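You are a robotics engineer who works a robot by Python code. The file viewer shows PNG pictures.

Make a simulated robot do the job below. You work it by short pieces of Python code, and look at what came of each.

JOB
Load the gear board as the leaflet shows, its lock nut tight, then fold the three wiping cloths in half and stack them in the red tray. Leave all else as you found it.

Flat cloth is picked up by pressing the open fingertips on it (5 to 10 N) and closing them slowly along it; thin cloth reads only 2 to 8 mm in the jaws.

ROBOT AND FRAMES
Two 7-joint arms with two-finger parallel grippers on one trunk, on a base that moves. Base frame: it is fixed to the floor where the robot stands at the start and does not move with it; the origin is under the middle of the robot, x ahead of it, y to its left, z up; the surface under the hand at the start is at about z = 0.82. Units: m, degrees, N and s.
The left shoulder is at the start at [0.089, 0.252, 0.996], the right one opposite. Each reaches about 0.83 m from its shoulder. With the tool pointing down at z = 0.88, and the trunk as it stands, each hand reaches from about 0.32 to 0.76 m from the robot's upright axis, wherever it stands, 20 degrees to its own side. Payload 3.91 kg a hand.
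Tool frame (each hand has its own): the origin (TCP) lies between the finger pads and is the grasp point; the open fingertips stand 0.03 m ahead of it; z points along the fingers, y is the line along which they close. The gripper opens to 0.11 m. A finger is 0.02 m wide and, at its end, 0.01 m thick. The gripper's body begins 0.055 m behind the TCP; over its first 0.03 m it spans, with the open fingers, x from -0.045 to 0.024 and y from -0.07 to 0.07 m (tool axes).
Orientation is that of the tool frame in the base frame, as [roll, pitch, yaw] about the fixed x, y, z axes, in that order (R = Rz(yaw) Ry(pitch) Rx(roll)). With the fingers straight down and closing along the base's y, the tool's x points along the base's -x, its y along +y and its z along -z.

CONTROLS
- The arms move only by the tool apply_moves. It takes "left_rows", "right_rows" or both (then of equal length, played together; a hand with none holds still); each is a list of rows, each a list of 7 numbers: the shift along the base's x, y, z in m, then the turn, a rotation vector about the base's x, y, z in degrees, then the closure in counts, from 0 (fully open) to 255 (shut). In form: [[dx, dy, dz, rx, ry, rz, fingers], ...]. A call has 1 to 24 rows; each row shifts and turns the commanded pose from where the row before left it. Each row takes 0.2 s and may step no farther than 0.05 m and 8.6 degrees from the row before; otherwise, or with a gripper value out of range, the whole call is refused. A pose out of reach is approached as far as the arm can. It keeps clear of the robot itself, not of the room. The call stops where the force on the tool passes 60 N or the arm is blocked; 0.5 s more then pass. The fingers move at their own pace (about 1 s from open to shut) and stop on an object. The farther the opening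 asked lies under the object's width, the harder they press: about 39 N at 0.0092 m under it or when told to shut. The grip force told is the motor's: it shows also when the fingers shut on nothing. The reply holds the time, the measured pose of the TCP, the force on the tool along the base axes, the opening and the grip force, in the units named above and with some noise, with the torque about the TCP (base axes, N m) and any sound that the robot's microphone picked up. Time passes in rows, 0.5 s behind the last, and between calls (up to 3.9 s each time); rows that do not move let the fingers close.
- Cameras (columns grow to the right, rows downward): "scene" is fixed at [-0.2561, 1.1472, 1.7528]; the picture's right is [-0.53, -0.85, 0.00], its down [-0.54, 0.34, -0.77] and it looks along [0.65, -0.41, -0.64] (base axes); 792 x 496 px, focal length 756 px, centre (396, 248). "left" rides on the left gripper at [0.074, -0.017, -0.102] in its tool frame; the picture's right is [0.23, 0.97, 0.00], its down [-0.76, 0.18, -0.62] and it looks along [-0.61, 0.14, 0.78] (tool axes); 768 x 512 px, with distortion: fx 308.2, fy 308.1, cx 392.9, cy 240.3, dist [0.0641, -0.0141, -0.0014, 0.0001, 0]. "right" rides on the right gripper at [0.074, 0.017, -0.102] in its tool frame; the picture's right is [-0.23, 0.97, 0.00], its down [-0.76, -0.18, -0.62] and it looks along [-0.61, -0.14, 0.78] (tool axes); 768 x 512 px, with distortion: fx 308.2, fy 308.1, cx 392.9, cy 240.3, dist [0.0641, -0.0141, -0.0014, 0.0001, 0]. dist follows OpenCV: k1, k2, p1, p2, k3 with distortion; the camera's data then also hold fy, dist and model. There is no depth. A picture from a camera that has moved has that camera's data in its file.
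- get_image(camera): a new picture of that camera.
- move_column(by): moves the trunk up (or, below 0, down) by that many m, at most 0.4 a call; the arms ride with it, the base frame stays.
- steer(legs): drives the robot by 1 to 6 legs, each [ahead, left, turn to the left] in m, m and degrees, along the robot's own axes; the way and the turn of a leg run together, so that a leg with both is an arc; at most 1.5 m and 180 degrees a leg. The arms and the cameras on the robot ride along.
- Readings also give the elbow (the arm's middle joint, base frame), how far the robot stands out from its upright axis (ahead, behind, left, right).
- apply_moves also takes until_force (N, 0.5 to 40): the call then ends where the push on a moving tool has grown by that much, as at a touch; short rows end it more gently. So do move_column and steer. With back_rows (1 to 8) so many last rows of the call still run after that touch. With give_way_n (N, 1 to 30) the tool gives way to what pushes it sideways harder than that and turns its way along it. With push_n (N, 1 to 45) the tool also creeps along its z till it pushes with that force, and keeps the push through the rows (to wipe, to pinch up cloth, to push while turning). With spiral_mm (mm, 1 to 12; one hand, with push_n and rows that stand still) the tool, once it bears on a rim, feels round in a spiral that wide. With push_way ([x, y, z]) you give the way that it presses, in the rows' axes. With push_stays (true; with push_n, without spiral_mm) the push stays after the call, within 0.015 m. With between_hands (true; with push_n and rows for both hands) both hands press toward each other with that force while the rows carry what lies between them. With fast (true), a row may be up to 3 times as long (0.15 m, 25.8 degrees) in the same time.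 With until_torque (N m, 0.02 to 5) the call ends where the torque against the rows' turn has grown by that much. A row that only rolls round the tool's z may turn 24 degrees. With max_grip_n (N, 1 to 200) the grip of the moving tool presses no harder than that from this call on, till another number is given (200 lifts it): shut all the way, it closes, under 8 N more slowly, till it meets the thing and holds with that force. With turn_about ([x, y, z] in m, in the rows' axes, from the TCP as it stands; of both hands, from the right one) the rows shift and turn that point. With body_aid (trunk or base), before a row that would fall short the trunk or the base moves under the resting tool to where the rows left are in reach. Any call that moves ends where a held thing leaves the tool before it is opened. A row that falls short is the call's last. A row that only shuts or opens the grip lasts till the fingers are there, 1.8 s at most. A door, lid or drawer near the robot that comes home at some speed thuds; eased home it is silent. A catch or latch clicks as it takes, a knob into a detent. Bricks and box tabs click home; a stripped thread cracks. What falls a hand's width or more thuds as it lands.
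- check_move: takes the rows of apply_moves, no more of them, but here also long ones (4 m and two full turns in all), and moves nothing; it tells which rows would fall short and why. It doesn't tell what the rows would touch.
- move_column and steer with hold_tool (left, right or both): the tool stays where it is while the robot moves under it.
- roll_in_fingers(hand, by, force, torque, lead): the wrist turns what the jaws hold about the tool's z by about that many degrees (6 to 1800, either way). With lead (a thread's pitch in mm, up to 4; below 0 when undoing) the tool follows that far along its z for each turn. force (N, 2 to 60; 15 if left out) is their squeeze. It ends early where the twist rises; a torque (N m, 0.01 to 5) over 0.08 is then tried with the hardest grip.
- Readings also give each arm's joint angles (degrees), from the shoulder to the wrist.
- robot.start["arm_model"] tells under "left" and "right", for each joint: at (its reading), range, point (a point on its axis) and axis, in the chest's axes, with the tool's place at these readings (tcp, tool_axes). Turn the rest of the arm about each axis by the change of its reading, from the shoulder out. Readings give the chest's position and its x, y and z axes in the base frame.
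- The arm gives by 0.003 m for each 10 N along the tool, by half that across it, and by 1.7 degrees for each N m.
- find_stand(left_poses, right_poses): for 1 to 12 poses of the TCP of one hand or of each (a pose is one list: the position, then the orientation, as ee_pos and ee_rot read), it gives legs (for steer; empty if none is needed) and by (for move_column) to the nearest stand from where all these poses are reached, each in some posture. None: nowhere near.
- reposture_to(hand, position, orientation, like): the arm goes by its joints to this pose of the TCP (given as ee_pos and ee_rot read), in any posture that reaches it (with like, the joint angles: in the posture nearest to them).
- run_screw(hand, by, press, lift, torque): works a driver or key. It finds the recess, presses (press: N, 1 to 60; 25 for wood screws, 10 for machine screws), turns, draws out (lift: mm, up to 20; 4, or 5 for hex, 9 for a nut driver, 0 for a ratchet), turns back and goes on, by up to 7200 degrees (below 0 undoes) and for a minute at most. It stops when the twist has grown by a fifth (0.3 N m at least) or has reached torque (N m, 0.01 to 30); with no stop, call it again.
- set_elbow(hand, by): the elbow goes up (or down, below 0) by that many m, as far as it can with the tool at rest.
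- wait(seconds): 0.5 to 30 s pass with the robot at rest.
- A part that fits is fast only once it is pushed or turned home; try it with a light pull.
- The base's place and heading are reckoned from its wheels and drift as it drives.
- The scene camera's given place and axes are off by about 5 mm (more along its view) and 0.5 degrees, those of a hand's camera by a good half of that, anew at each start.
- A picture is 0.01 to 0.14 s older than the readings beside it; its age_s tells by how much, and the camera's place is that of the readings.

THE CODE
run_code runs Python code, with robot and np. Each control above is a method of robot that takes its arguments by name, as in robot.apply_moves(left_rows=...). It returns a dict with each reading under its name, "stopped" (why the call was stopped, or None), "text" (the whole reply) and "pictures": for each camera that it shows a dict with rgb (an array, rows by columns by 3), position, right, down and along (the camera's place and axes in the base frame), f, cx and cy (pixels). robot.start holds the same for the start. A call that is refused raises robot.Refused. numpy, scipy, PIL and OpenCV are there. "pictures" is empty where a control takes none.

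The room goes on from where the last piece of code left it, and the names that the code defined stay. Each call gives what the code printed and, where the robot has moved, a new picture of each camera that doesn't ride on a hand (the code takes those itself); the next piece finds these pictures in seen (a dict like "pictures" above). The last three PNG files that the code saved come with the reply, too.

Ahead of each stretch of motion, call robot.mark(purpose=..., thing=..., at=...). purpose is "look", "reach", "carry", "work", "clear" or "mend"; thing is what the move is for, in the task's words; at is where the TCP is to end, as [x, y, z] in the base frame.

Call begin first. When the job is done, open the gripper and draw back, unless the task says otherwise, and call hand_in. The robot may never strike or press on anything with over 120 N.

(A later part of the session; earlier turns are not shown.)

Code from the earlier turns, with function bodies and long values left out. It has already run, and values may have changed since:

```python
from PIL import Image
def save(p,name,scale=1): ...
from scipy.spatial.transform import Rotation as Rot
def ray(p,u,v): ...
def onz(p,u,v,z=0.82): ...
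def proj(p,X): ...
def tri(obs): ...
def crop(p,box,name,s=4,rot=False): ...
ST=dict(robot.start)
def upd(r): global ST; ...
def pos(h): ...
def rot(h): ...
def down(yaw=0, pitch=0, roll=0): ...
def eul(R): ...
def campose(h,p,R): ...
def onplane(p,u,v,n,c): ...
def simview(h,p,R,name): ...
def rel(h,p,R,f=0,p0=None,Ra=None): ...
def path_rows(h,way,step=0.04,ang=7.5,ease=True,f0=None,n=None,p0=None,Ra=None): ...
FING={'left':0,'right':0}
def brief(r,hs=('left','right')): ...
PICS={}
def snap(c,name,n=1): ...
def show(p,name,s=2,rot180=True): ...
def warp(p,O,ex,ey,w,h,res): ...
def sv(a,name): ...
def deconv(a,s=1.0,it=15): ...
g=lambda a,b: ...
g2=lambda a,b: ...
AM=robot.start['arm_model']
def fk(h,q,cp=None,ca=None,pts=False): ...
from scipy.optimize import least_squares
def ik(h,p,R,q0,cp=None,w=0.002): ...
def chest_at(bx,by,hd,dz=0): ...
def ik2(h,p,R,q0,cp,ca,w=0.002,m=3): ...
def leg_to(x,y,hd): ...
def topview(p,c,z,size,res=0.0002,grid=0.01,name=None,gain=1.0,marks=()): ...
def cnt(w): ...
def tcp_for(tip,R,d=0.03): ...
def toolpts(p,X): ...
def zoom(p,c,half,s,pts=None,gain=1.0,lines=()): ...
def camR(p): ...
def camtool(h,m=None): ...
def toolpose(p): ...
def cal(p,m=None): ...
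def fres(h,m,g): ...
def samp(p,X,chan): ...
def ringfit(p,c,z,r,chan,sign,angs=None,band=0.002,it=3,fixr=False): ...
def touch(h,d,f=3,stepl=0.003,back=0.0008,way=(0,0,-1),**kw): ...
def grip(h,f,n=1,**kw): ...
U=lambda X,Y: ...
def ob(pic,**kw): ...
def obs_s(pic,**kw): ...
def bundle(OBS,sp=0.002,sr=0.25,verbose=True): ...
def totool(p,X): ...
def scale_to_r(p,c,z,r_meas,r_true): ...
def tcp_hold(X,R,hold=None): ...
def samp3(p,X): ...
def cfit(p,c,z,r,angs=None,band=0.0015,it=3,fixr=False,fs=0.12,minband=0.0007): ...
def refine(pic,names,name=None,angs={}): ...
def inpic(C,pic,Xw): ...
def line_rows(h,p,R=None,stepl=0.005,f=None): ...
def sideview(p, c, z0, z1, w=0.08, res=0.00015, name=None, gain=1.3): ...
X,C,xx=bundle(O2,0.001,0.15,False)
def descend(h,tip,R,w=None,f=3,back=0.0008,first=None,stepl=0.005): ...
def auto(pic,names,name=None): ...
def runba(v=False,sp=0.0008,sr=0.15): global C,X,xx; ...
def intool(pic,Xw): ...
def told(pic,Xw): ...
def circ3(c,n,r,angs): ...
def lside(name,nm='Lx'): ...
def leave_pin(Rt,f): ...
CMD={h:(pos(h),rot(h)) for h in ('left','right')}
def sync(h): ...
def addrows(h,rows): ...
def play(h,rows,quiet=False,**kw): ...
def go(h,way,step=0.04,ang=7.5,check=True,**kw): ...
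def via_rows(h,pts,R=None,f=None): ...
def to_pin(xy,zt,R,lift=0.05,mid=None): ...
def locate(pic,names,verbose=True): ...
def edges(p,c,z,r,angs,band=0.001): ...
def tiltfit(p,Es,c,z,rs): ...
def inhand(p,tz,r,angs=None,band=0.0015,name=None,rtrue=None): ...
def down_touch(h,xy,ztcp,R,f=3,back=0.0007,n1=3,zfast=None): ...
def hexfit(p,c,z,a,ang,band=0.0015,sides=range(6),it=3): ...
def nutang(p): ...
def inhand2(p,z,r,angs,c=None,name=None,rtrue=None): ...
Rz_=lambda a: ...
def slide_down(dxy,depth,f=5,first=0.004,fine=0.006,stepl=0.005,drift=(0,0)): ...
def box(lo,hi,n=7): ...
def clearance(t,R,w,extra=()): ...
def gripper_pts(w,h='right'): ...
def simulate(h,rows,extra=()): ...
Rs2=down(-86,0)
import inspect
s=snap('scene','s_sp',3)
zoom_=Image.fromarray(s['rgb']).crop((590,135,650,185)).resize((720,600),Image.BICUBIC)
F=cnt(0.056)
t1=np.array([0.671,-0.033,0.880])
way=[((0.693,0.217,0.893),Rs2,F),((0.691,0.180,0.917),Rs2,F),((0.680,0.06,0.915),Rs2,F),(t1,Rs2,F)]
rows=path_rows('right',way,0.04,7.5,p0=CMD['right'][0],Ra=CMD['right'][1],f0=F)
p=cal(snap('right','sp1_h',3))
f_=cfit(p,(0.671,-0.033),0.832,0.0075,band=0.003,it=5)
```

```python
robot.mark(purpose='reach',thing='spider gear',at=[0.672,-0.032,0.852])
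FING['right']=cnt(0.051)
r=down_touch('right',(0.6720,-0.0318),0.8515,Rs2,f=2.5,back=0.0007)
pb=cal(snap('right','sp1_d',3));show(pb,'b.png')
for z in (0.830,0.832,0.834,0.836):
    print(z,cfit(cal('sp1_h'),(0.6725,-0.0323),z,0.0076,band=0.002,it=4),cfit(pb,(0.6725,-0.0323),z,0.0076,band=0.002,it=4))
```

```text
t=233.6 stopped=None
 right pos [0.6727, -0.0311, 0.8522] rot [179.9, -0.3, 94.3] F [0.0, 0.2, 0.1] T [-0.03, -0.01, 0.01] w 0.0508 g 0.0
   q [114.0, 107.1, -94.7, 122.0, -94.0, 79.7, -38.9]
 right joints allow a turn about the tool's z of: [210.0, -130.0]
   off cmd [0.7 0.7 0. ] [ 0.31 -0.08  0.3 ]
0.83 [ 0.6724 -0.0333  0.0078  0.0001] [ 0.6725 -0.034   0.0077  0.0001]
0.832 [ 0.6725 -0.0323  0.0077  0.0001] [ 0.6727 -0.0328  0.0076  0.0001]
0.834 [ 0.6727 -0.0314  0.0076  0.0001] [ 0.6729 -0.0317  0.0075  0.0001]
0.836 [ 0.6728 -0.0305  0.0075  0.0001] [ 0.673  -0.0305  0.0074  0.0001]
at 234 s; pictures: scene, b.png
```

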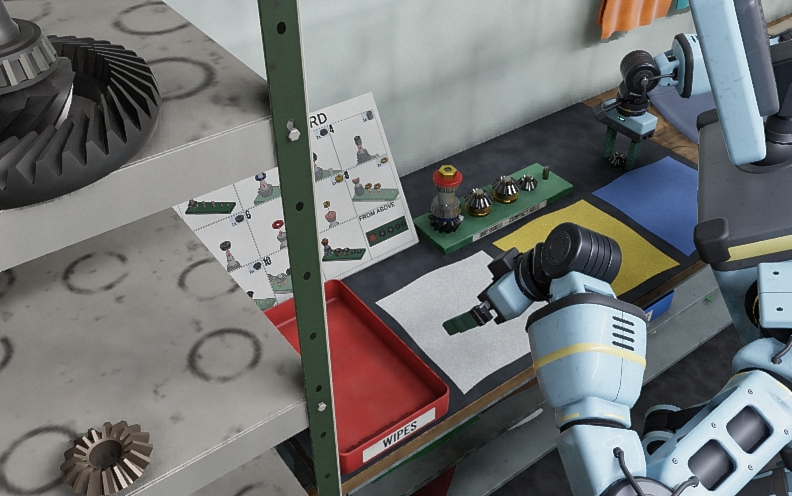

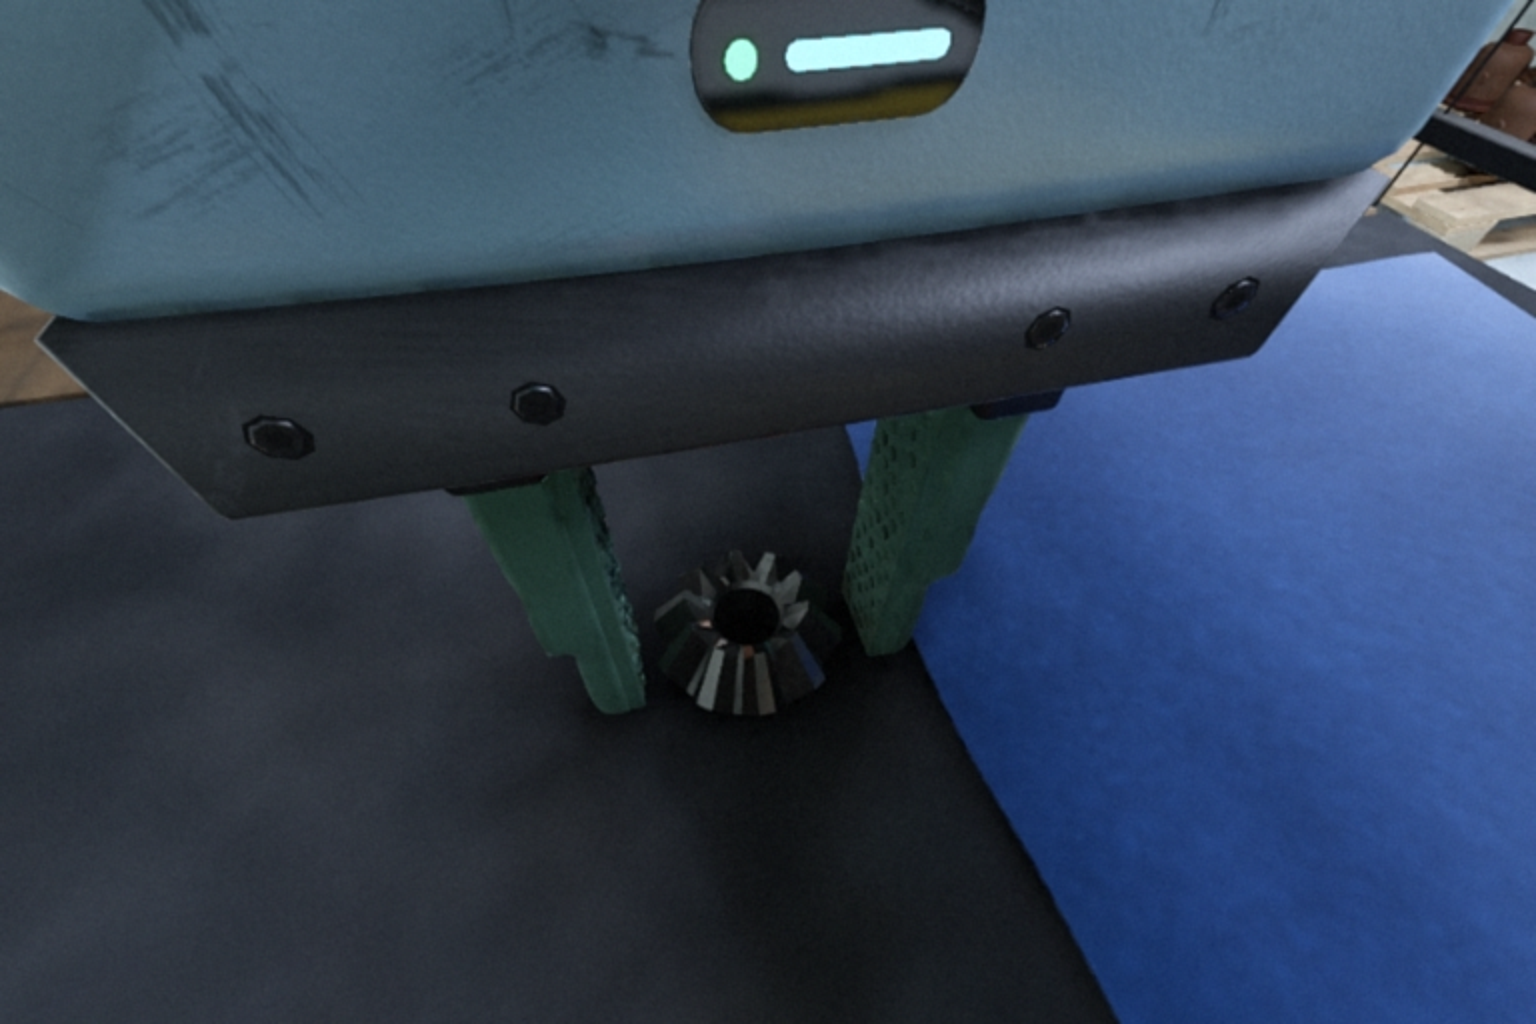

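```python
r=grip('right',cnt(0.030),1)
p=cal(snap('right','sp1_g',3))
h=inhand2(p,0.834,0.0075,None,c=(0.6729,-0.0317))
assert 0.040<ST['right_width']<0.046
HOLD=h.copy()
t4=tcp_hold([0.6958,0.1678,0.871+0.006+0.0135],Rs2);print(t4)
F=FING['right']
way=[((0.673,-0.020,0.876),Rs2,F),((0.682,0.065,0.909),Rs2,F),((0.692,0.135,0.914),Rs2,F),(t4,Rs2,F)]
robot.mark(purpose='carry',thing='spider gear',at=[float(x) for x in t4])
r=go('right',way,0.035)
p=cal(snap('right','sp1_p',3));show(p,'b.png')
T=locate('sp1_p',['p2','p3'])
c4=T(X['p4']);print('p4',c4)
zb=(p['tcp']+p['R'].apply([0,0,HOLD[2]]))[2]
h=inhand2(p,zb,0.0075,None,c=p['tcp'][:2])
bore=p['tcp']+p['R'].apply(h);print('bore',bore,'diff',(c4-bore)[:2]*1000)
topview(p,c4[:2],0.8415,0.05,0.00007,0.005,'a.png',2.0,[(c4[0],c4[1],0.0065)])
```

```text
t=234.2 stopped=None
 right pos [0.6727, -0.0311, 0.8522] rot [179.9, -0.3, 94.3] F [-0.3, -0.1, 0.1] T [-0.01, -0.05, 0.0] w 0.0432 g 38.8
   q [114.0, 107.1, -94.7, 122.0, -94.0, 79.7, -38.8]
 right joints allow a turn about the tool's z of: [210.0, -130.0]
   off cmd [0.7 0.7 0. ] [ 0.31 -0.08  0.3 ]
fit [ 0.6726 -0.0317  0.0075  0.0001] world [ 0.6726 -0.0317  0.834 ] in tool [-0.0005  0.0006  0.0181]
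[0.6952 0.1683 0.9086]
t=236.2 stopped=None
 right pos [0.6961, 0.1693, 0.9088] rot [-179.9, -0.2, 94.2] F [-0.1, -0.1, -1.1] T [0.02, -0.02, 0.01] w 0.0432 g 38.9
   q [119.3, 73.7, -87.3, 113.2, -89.5, 91.5, -14.5]
 right joints allow a turn about the tool's z of: [180.0, -150.0]
   off cmd [0.9 1.  0.2] [0.19 0.11 0.2 ]
numpy/_core/fromnumeric.py:3860: RuntimeWarning: Mean of empty slice.
  return _methods._mean(a, axis=axis, dtype=dtype,
numpy/_core/_methods.py:144: RuntimeWarning: invalid value encountered in scalar divide
  ret = ret.dtype.type(ret / rcount)
   p2 [0.6871 0.2815 0.0076    nan]
   p3 [0.6915 0.2192 0.004  0.    ]
  corr [-0.      0.0002 -0.0006  0.0287 -0.0291  0.1357] res [ 0.3 -0.1 -0.5  0.3]
p4 [0.695  0.1675 0.8703]
fit [0.6958 0.1685 0.0074 0.0001] world [0.6958 0.1685 0.8906] in tool [-0.0006  0.0005  0.0181]
bore [0.6958 0.1685 0.8906] diff [-0.8201 -1.056 ]
at 236 s; pictures: scene, b.png, a.png
```

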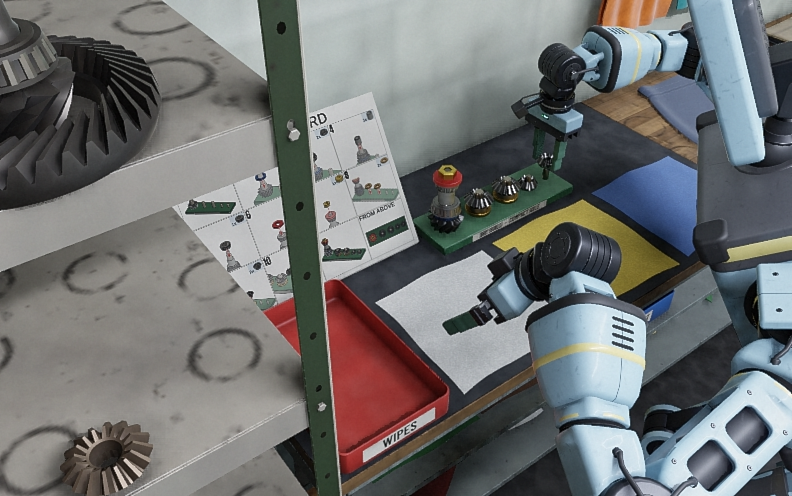

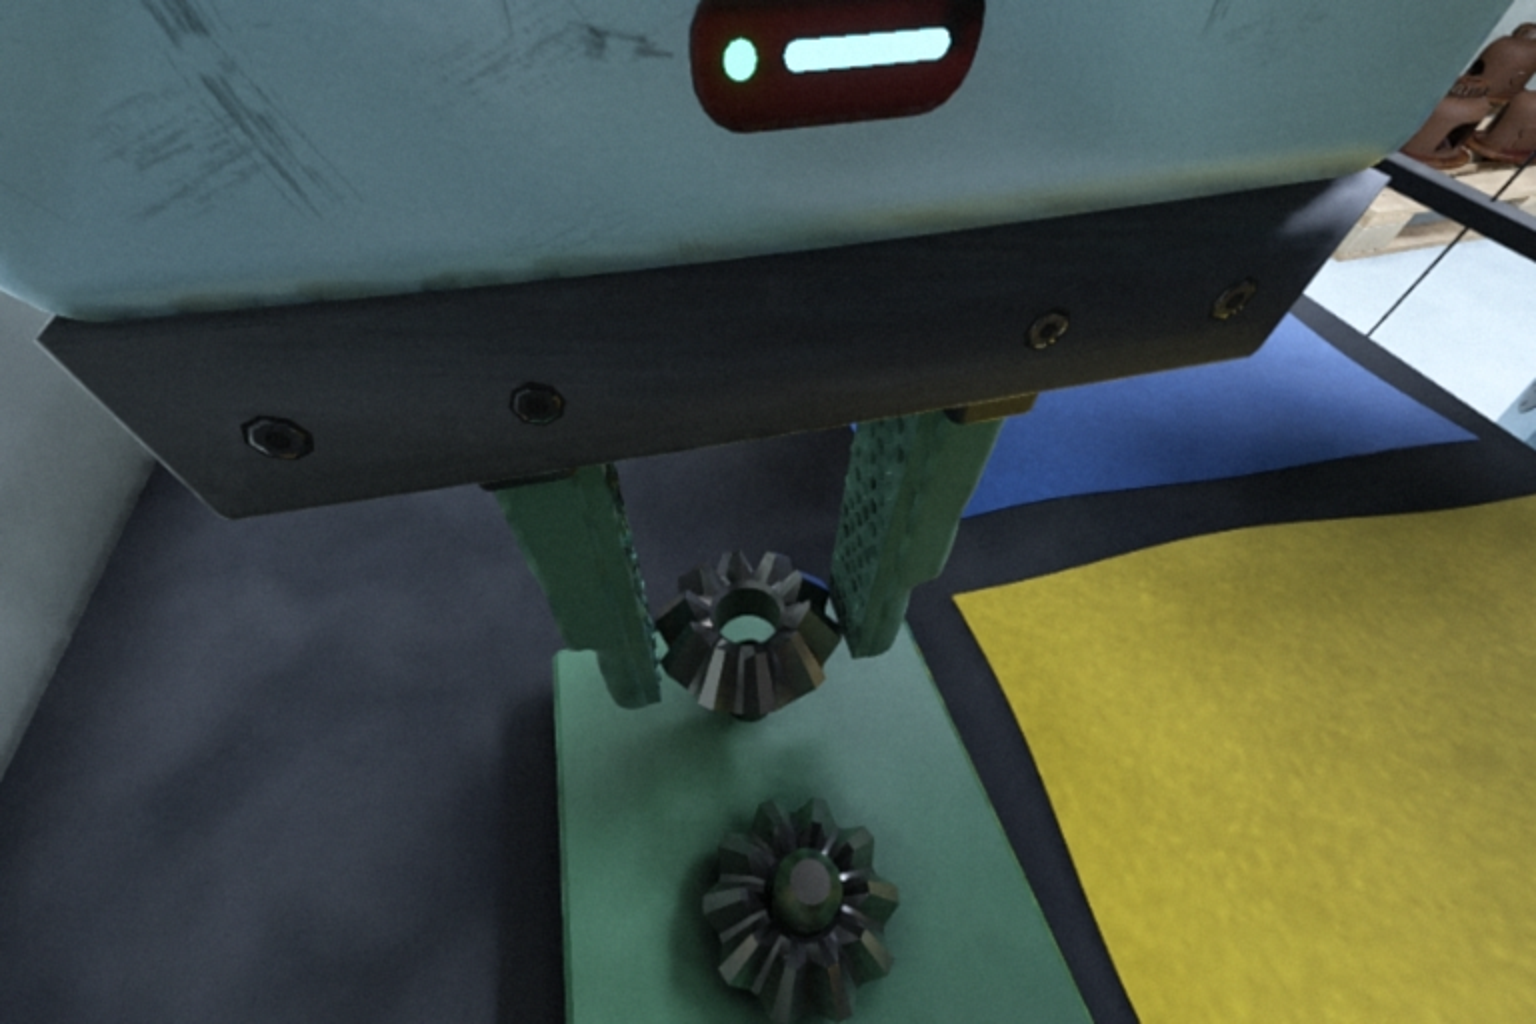

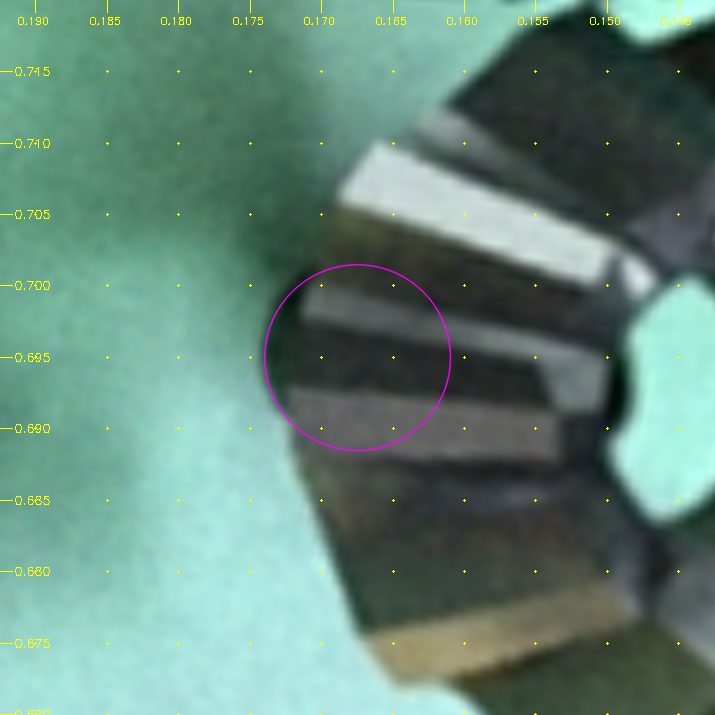

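```python
robot.mark(purpose='carry',thing='spider gear',at=[0.6955,0.168,0.873])
r=slide_down((-0.0005,-0.0011),0.0368,f=6)
p=cal(snap('right','sp1_s',3));show(p,'b.png')
```

```text
t=238.7 stopped=None
 right pos [0.6955, 0.168, 0.8746] rot [-180.0, -0.2, 94.3] F [-1.8, 1.4, 4.4] T [-0.07, -0.08, 0.0] w 0.0432 g 39.1
   q [115.2, 73.9, -88.7, 113.2, -92.7, 86.9, -14.6]
 right joints allow a turn about the tool's z of: [180.0, -150.0]
   off cmd [0.8 0.8 2.8] [0.2  0.01 0.3 ]
at 239 s; pictures: scene, b.png
```

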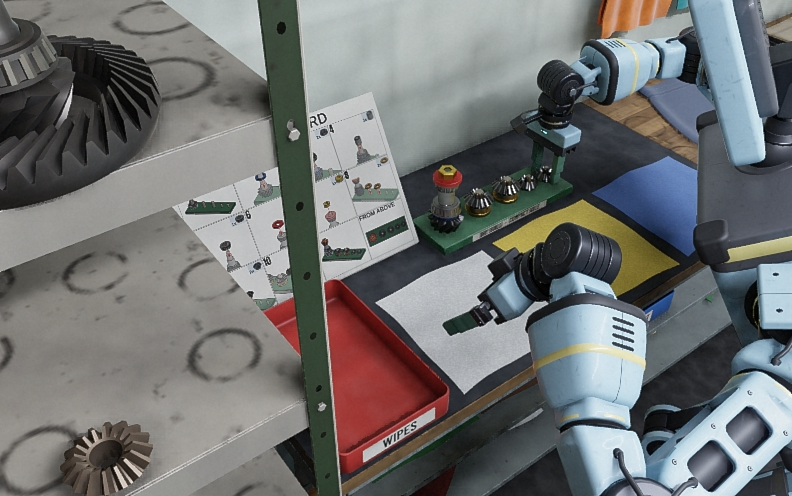

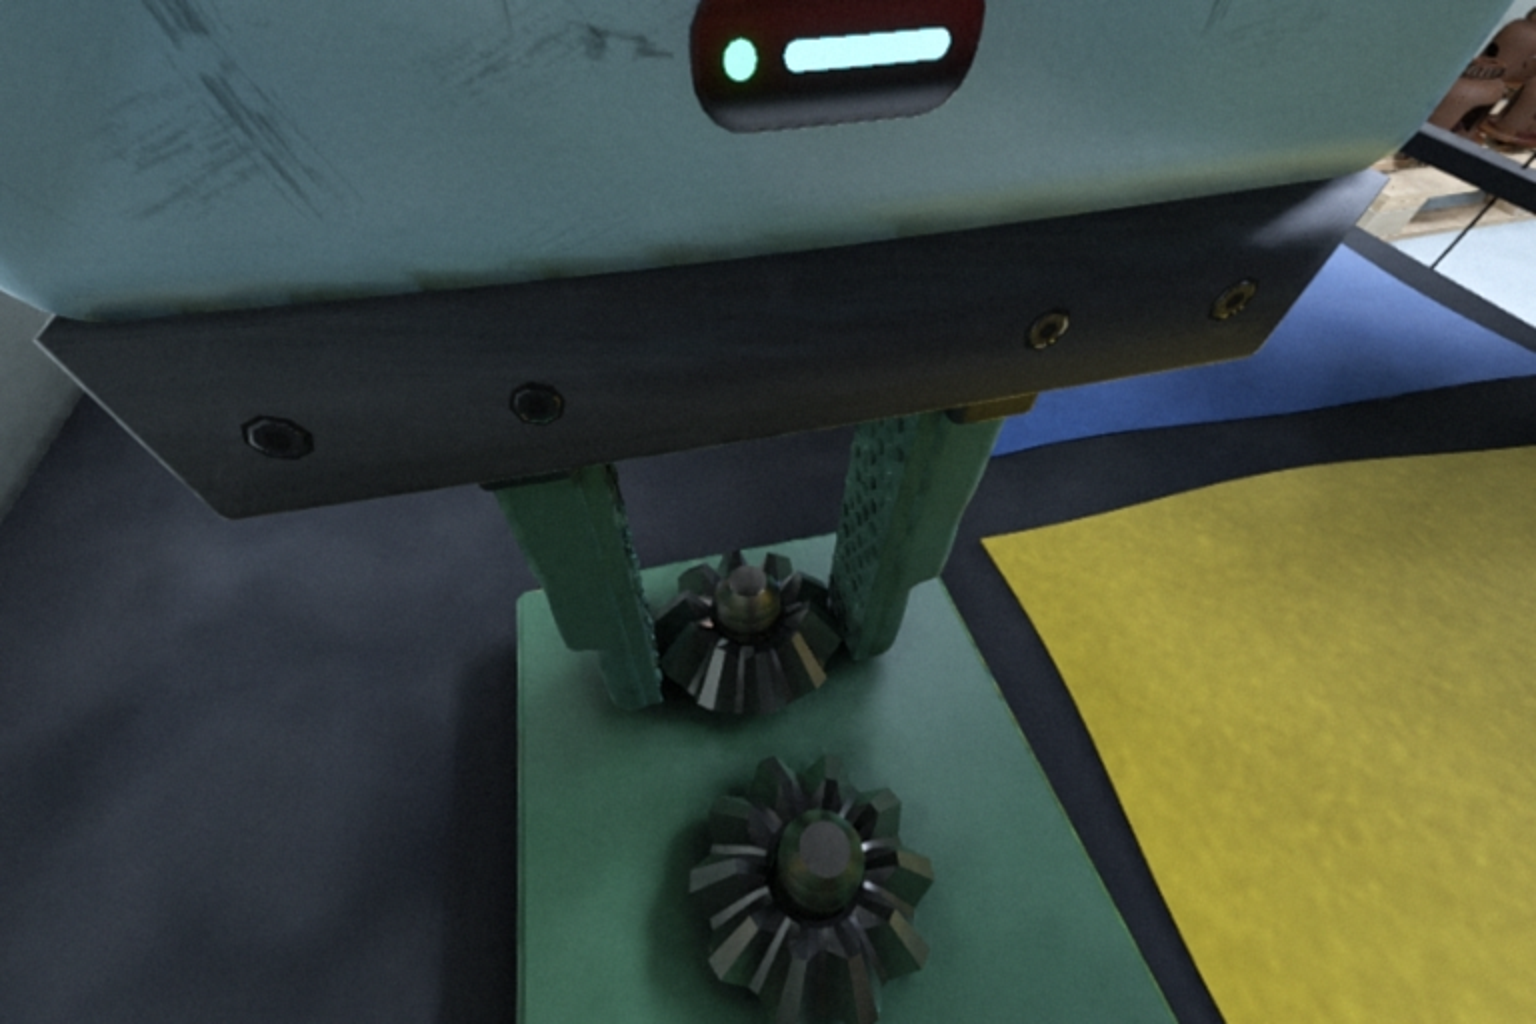

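```python
pl=snap('left','l_tray',4);show(pl,'a.png')
s=snap('scene','s_cl',6)
Image.fromarray(s['rgb']).crop((230,190,560,496)).resize((1320,1224),Image.BICUBIC).save('b.png')
print(ST['text'])
for h in ('left','right'):
    print(h);
    for k,v in AM[h].items(): print('  ',k,np.array(v).round(4).tolist())
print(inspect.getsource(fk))
```

```text
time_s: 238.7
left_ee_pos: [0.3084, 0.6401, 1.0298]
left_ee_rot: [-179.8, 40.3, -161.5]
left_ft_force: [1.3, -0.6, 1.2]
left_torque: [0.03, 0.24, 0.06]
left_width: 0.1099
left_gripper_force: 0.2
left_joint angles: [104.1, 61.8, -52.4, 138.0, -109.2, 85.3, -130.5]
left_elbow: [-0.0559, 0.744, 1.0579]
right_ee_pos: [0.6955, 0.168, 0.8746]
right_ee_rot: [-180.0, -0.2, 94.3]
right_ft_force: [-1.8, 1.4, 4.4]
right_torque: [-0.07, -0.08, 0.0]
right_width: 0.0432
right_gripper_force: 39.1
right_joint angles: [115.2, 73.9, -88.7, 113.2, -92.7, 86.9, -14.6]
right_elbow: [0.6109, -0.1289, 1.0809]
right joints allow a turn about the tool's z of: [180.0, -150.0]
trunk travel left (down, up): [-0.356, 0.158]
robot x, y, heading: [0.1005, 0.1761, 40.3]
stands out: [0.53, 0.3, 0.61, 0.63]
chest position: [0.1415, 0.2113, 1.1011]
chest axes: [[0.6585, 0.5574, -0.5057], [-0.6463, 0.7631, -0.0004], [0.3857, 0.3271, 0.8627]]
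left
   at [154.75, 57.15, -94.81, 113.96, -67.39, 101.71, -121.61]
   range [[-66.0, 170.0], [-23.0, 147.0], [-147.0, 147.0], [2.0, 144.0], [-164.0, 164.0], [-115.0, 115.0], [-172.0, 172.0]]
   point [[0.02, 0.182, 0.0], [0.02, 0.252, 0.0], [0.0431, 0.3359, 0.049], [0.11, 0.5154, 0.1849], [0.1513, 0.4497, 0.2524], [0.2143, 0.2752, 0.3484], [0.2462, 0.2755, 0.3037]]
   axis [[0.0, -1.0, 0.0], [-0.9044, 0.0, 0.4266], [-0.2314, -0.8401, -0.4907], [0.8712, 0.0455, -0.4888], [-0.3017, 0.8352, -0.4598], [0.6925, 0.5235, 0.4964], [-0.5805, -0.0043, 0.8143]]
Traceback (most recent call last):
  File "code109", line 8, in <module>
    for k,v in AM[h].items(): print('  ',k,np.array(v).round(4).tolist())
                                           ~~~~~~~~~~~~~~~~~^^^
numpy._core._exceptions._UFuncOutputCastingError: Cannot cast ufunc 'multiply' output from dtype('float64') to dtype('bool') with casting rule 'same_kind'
at 239 s; pictures: a.png, b.png
```

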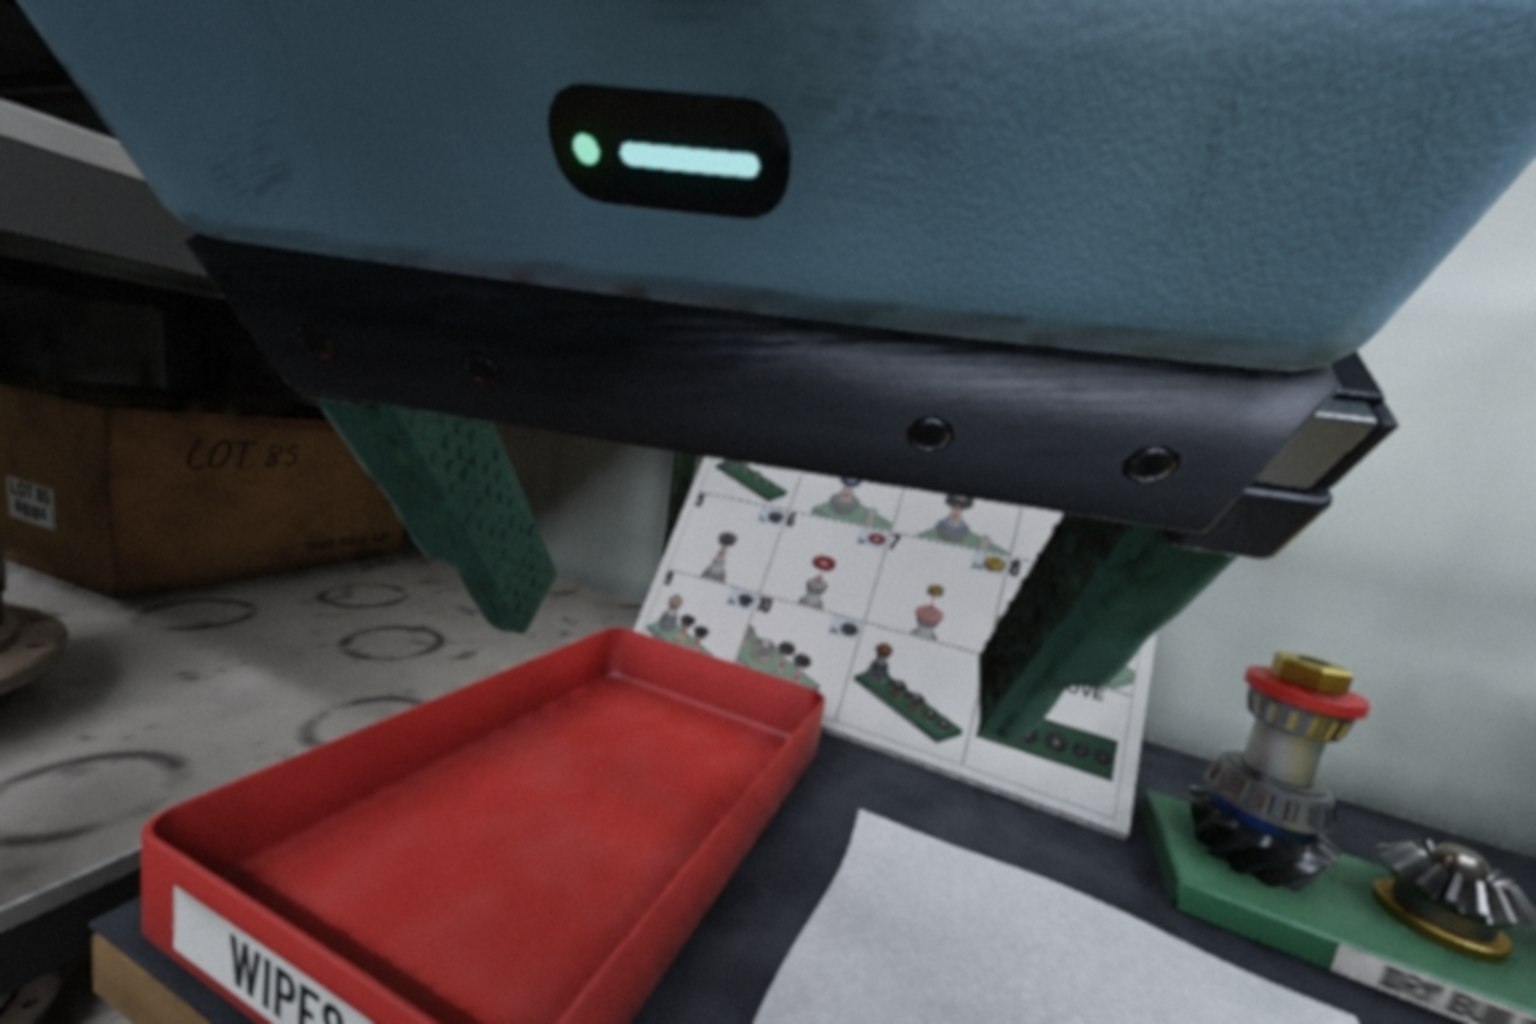

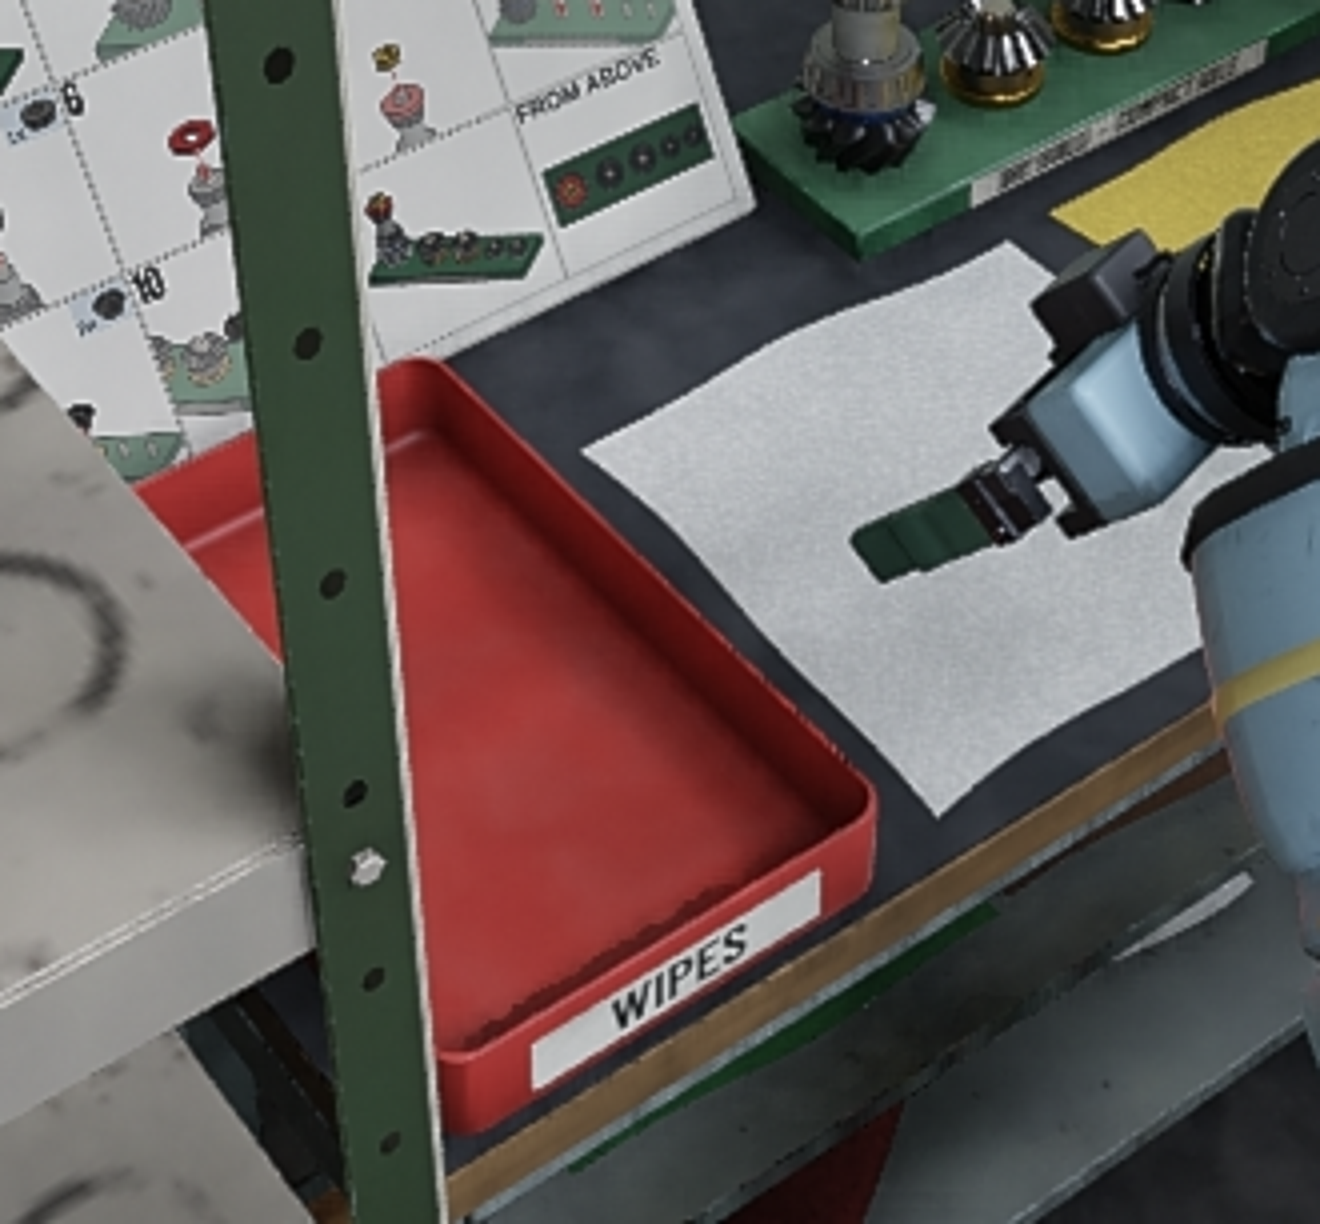

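```python
show(cal('R2'),'a.png');show(cal('R1'),'b.png')
s1=PICS['S1'];Image.fromarray(s1['rgb']).crop((300,100,792,450)).resize((1476,1050),Image.BICUBIC).save('c.png')
```

```text
at 239 s; pictures: a.png, b.png, c.png
```

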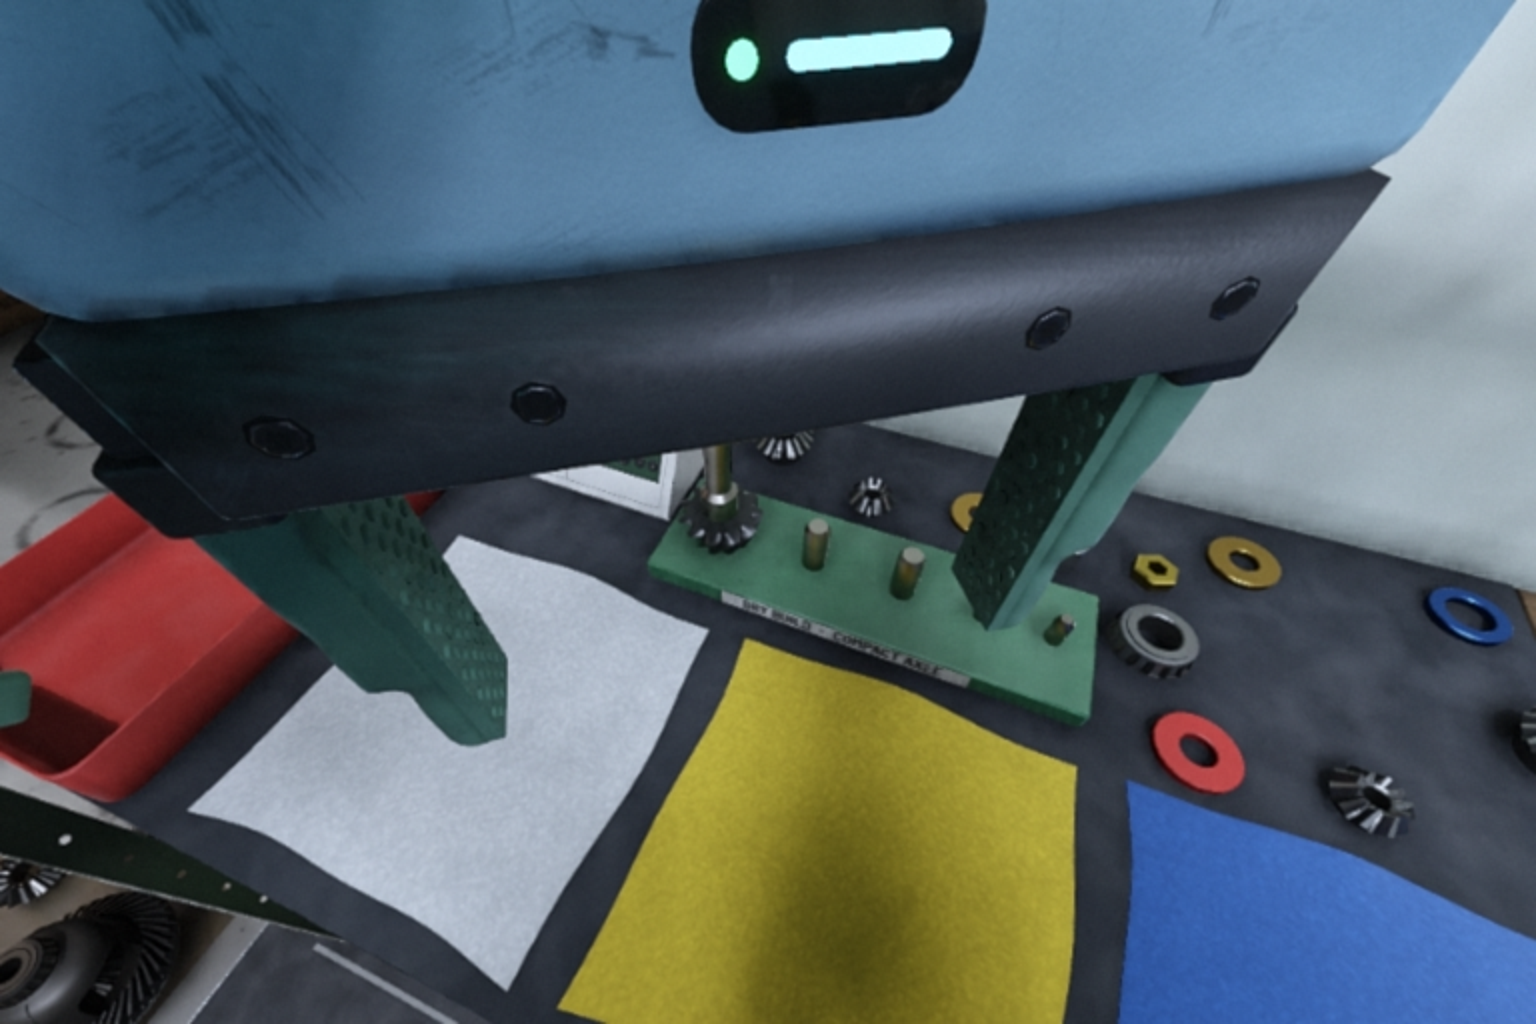

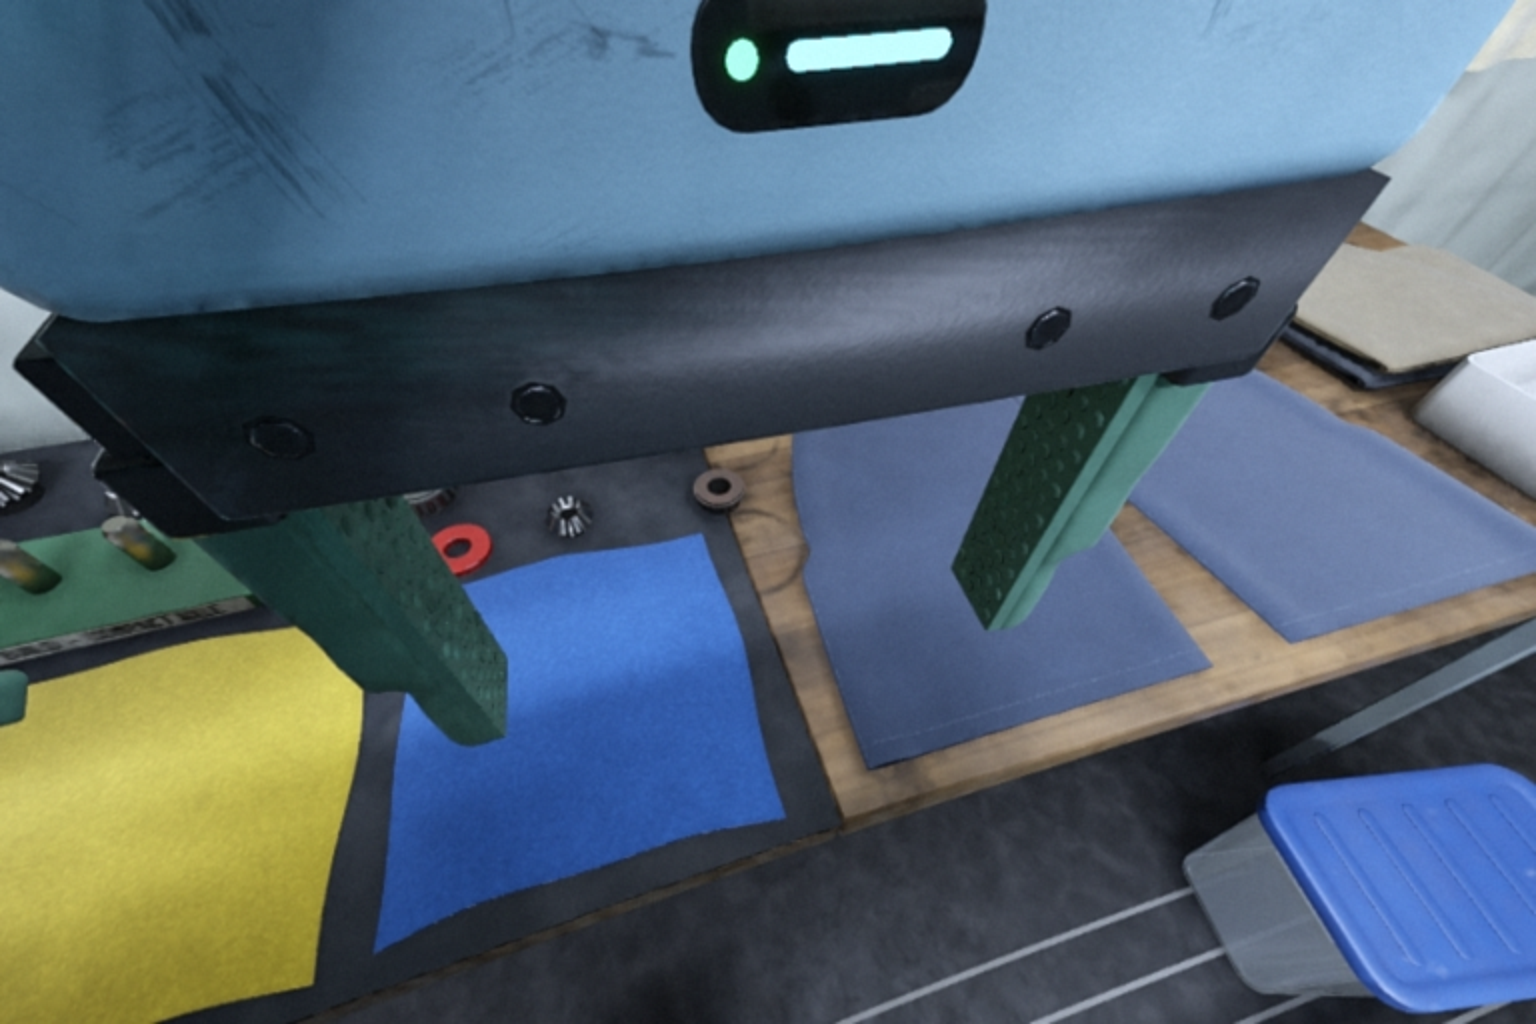

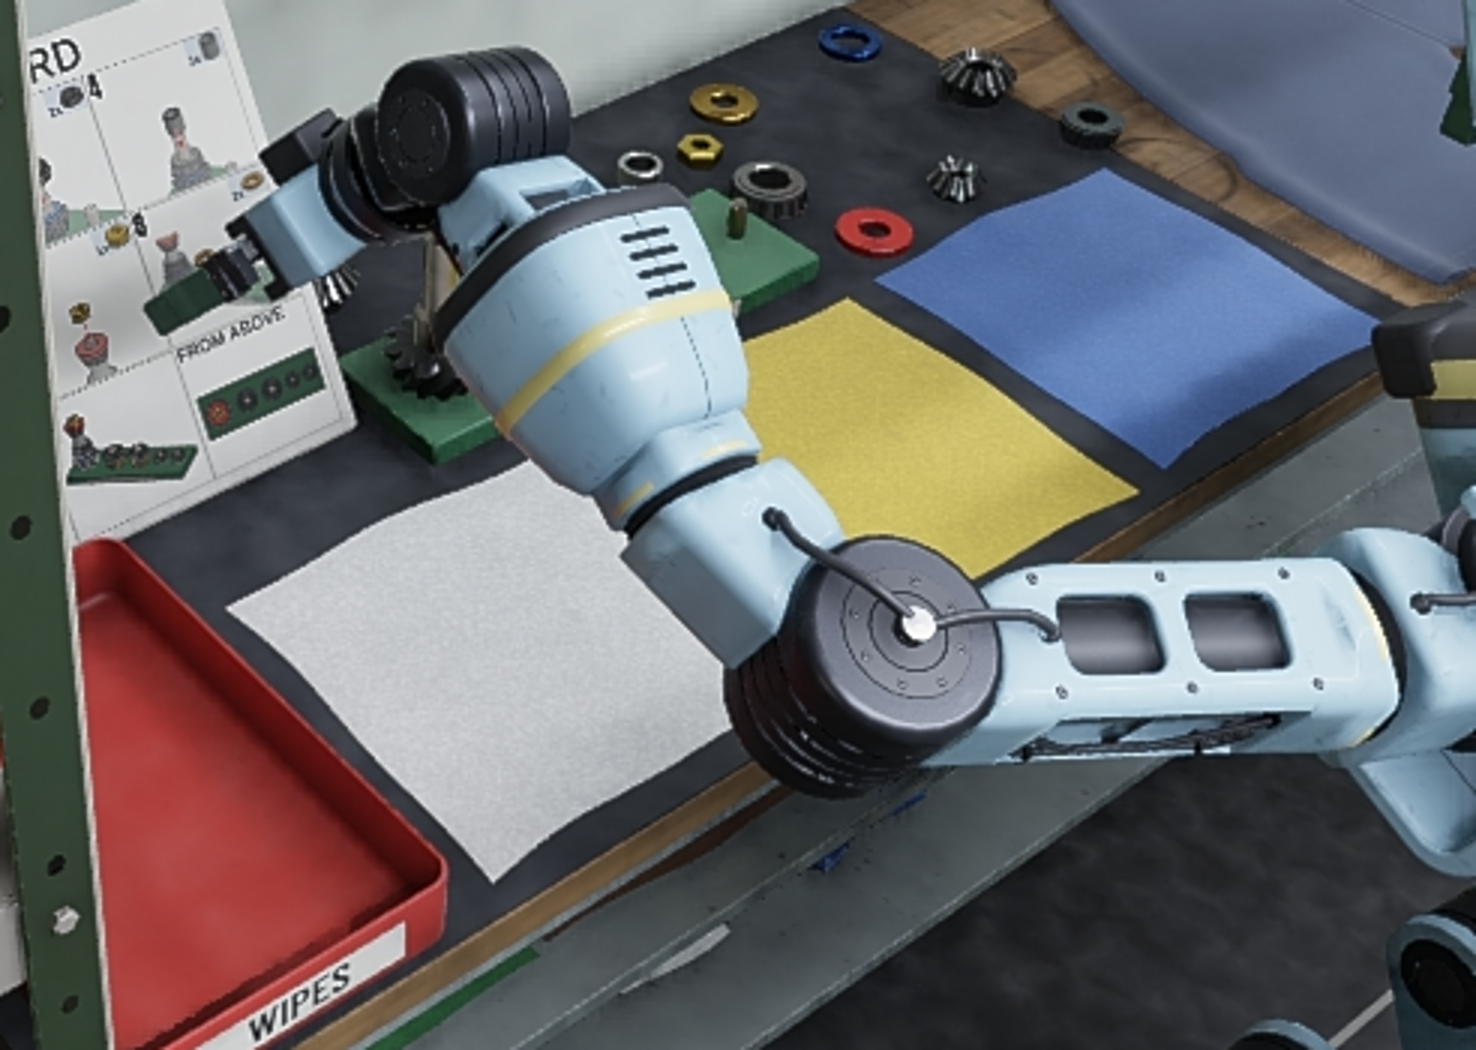

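```python
def S3(X_,Y_): return (300+(X_+0.5)/3-0.5,100+(Y_+0.5)/3-0.5)
def S4(X_,Y_): return (230+(X_+0.5)/4-0.5,190+(Y_+0.5)/4-0.5)
ob=[]
for n,xy in dict(wFL=(226,608),wNL=(494,883),yFR=(847,297),yNR=(1139,492),bFL=(873,281),bFR=(1106,168),bNL=(1165,468),bdNL=(433,444),lfBR=(357,424),p4=(737,203)).items(): ob.append(('S1',n,S3(*xy)))
for n,xy in dict(wFR=(1006,240),yFL=(1051,214),wFL=(582,452),wNL=(940,817),bdNL=(858,233),lfBR=(755,210)).items(): ob.append(('S1',n,S4(*xy)))
for pn,dd in dict(R2=dict(wFL=(459,535),wFR=(709,630),wNL=(187,810),wNR=(507,991),yFL=(745,638),yFR=(1077,768),yNL=(557,1008),bFL=(1127,780),lfBR=(670,520),bdNL=(648,563),p1=(818,527),p2=(913,555),p4=(1068,619)),
   R1=dict(bFR=(703,533),bNR=(787,819),bNL=(373,955),yNR=(313,986)),sp1_p=dict(yFR=(952,595),bNL=(1480,439),p3=(810,882)),sp2_p=dict(yNR=(1437,404),bNL=(1370,365),p2=(833,957),p4=(704,509)),sp1_h=dict(bNR=(1377,318)),
   l_tray=dict(wFL=(861,809),wFR=(1357,1017),lfBR=(1128,838),bdNL=(1178,873),p1=(1462,850))).items():
    for n,xy in dd.items(): ob.append((pn,n,U(*xy)))
print({k:PICS[k]['base'] for k in ('R1','R2','l_tray','sp1_p')})
pn_=['S1','R2','R1','sp1_p','sp2_p','sp1_h','l_tray'];pri=dict(S1=(0.007,0.5),R2=(0.002,0.3),R1=(0.005,0.6),sp1_p=(0.001,0.2),sp2_p=(0.001,0.2),sp1_h=(0.002,0.3),l_tray=(0.005,0.7))
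base_={k:cal(k) for k in pn_}
def adj(p,d):
    q=dict(p);R=Rot.from_rotvec(d[3:],degrees=True);q['position']=np.array(p['position'])+d[:3]
    for k in ('right','down','along'): q[k]=R.apply(p[k])
    return q
names=sorted({o[1] for o in ob}-{'p1','p2','p3','p4'});zz={n:0.8215 for n in names};zz['bdNL']=0.8415
x0=np.array([np.mean([onz(base_[a],*uv,zz[n]) for a,m,uv in ob if m==n],0)[:2] for n in names]).ravel()
def unpack(x):
    P={k:adj(base_[k],x[6*i:6*i+6]) for i,k in enumerate(pn_)};Y={n:np.r_[x[42+2*i:44+2*i],zz[n]] for i,n in enumerate(names)};Y.update({k:X[k] for k in ('p1','p2','p3','p4')});return P,Y
def res(x):
    P,Y=unpack(x)
    return np.r_[np.concatenate([(proj(P[a],Y[n])[0]-uv)/0.7 for a,n,uv in ob]),np.concatenate([np.r_[x[6*i:6*i+3]/pri[k][0],x[6*i+3:6*i+6]/pri[k][1]] for i,k in enumerate(pn_)])]
s_=least_squares(res,np.r_[np.zeros(42),x0],loss='soft_l1',x_scale=np.r_[([.001]*3+[.1]*3)*7,[.001]*len(x0)])
PA,CO=unpack(s_.x)
for i,k in enumerate(pn_): print(k,s_.x[6*i:6*i+6].round(4))
for n in names: print(n,CO[n].round(4))
print([(a,n,s_.fun[2*i:2*i+2].round(1).tolist()) for i,(a,n,uv) in enumerate(ob) if np.abs(s_.fun[2*i:2*i+2]).max()>1.3])
DS=s_.x[:6].copy();DL=s_.x[36:42].copy()
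def scal(p): return adj(PICS[p] if isinstance(p,str) else p,DS)
sc=scal('s_cl');lt=PA['l_tray']
for n,a,b in [('tray FR rim',(418,358),(820,695)),('tray NL rim',(448,1056),(147,830)),('tray NL foot',(455,1133),(145,935)),('label TL',(531,1044),(175,887)),('label BL',(533,1091),(175,948)),('floor FR',(425,432),(787,738))]:
    print(n,tri([(sc,*S4(*a)),(lt,*U(*b))]))
```

```text
{'R1': [0.0028, 0.0004, 0.1], 'R2': [0.1004, 0.1759, 40.2], 'l_tray': [0.1005, 0.1761, 40.3], 'sp1_p': [0.1005, 0.1761, 40.3]}
S1 [-0.0001  0.0023 -0.0031 -0.0156  0.0402 -0.3849]
R2 [-0.0002  0.0002 -0.      0.2851 -0.0298 -0.0683]
R1 [ 0.003   0.0029 -0.0007  0.2392 -0.4703  0.1859]
sp1_p [ 0.     -0.0002  0.0004 -0.0797  0.0977  0.038 ]
sp2_p [-0.0003 -0.0006  0.0005 -0.0891  0.0888 -0.0043]
sp1_h [ 0.0003 -0.0006  0.0002 -0.0521 -0.0008  0.1025]
l_tray [ 0.002  -0.0034  0.0036  0.0688 -0.375  -0.5182]
bFL [0.6212 0.0999 0.8215]
bFR [ 0.6333 -0.1516  0.8215]
bNL [0.3701 0.0898 0.8215]
bNR [ 0.3811 -0.1598  0.8215]
bdNL [0.6205 0.4815 0.8415]
lfBR [0.681  0.4978 0.8215]
wFL [0.5811 0.6568 0.8215]
wFR [0.5944 0.4087 0.8215]
wNL [0.3299 0.6473 0.8215]
wNR [0.3434 0.3991 0.8215]
yFL [0.6008 0.3794 0.8215]
yFR [0.6143 0.1305 0.8215]
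yNL [0.3495 0.3694 0.8215]
yNR [0.3637 0.1196 0.8215]
[('S1', 'wFR', [1.4, 0.7]), ('R2', 'bdNL', [0.6, 2.1]), ('l_tray', 'bdNL', [-0.5, -1.9])]
tray FR rim (array([0.6281, 0.7116, 0.8666]), [np.float64(0.000750958477305722), np.float64(0.0007509584773057703)])
tray NL rim (array([0.306 , 0.8772, 0.8668]), [np.float64(0.0017877129986229945), np.float64(0.0017877129986230403)])
tray NL foot (array([0.3056, 0.8765, 0.8202]), [np.float64(0.002449256611794062), np.float64(0.002449256611794013)])
label TL (array([0.302 , 0.8473, 0.8575]), [np.float64(0.000586738539205557), np.float64(0.0005867385392056595)])
label BL (array([0.302 , 0.8476, 0.8305]), [np.float64(0.00023488667175084526), np.float64(0.00023488667175090212)])
floor FR (array([0.6067, 0.7218, 0.8391]), [np.float64(0.004702470085937324), np.float64(0.004702470085937332)])
at 239 s; pictures: none, as the robot has not moved
```

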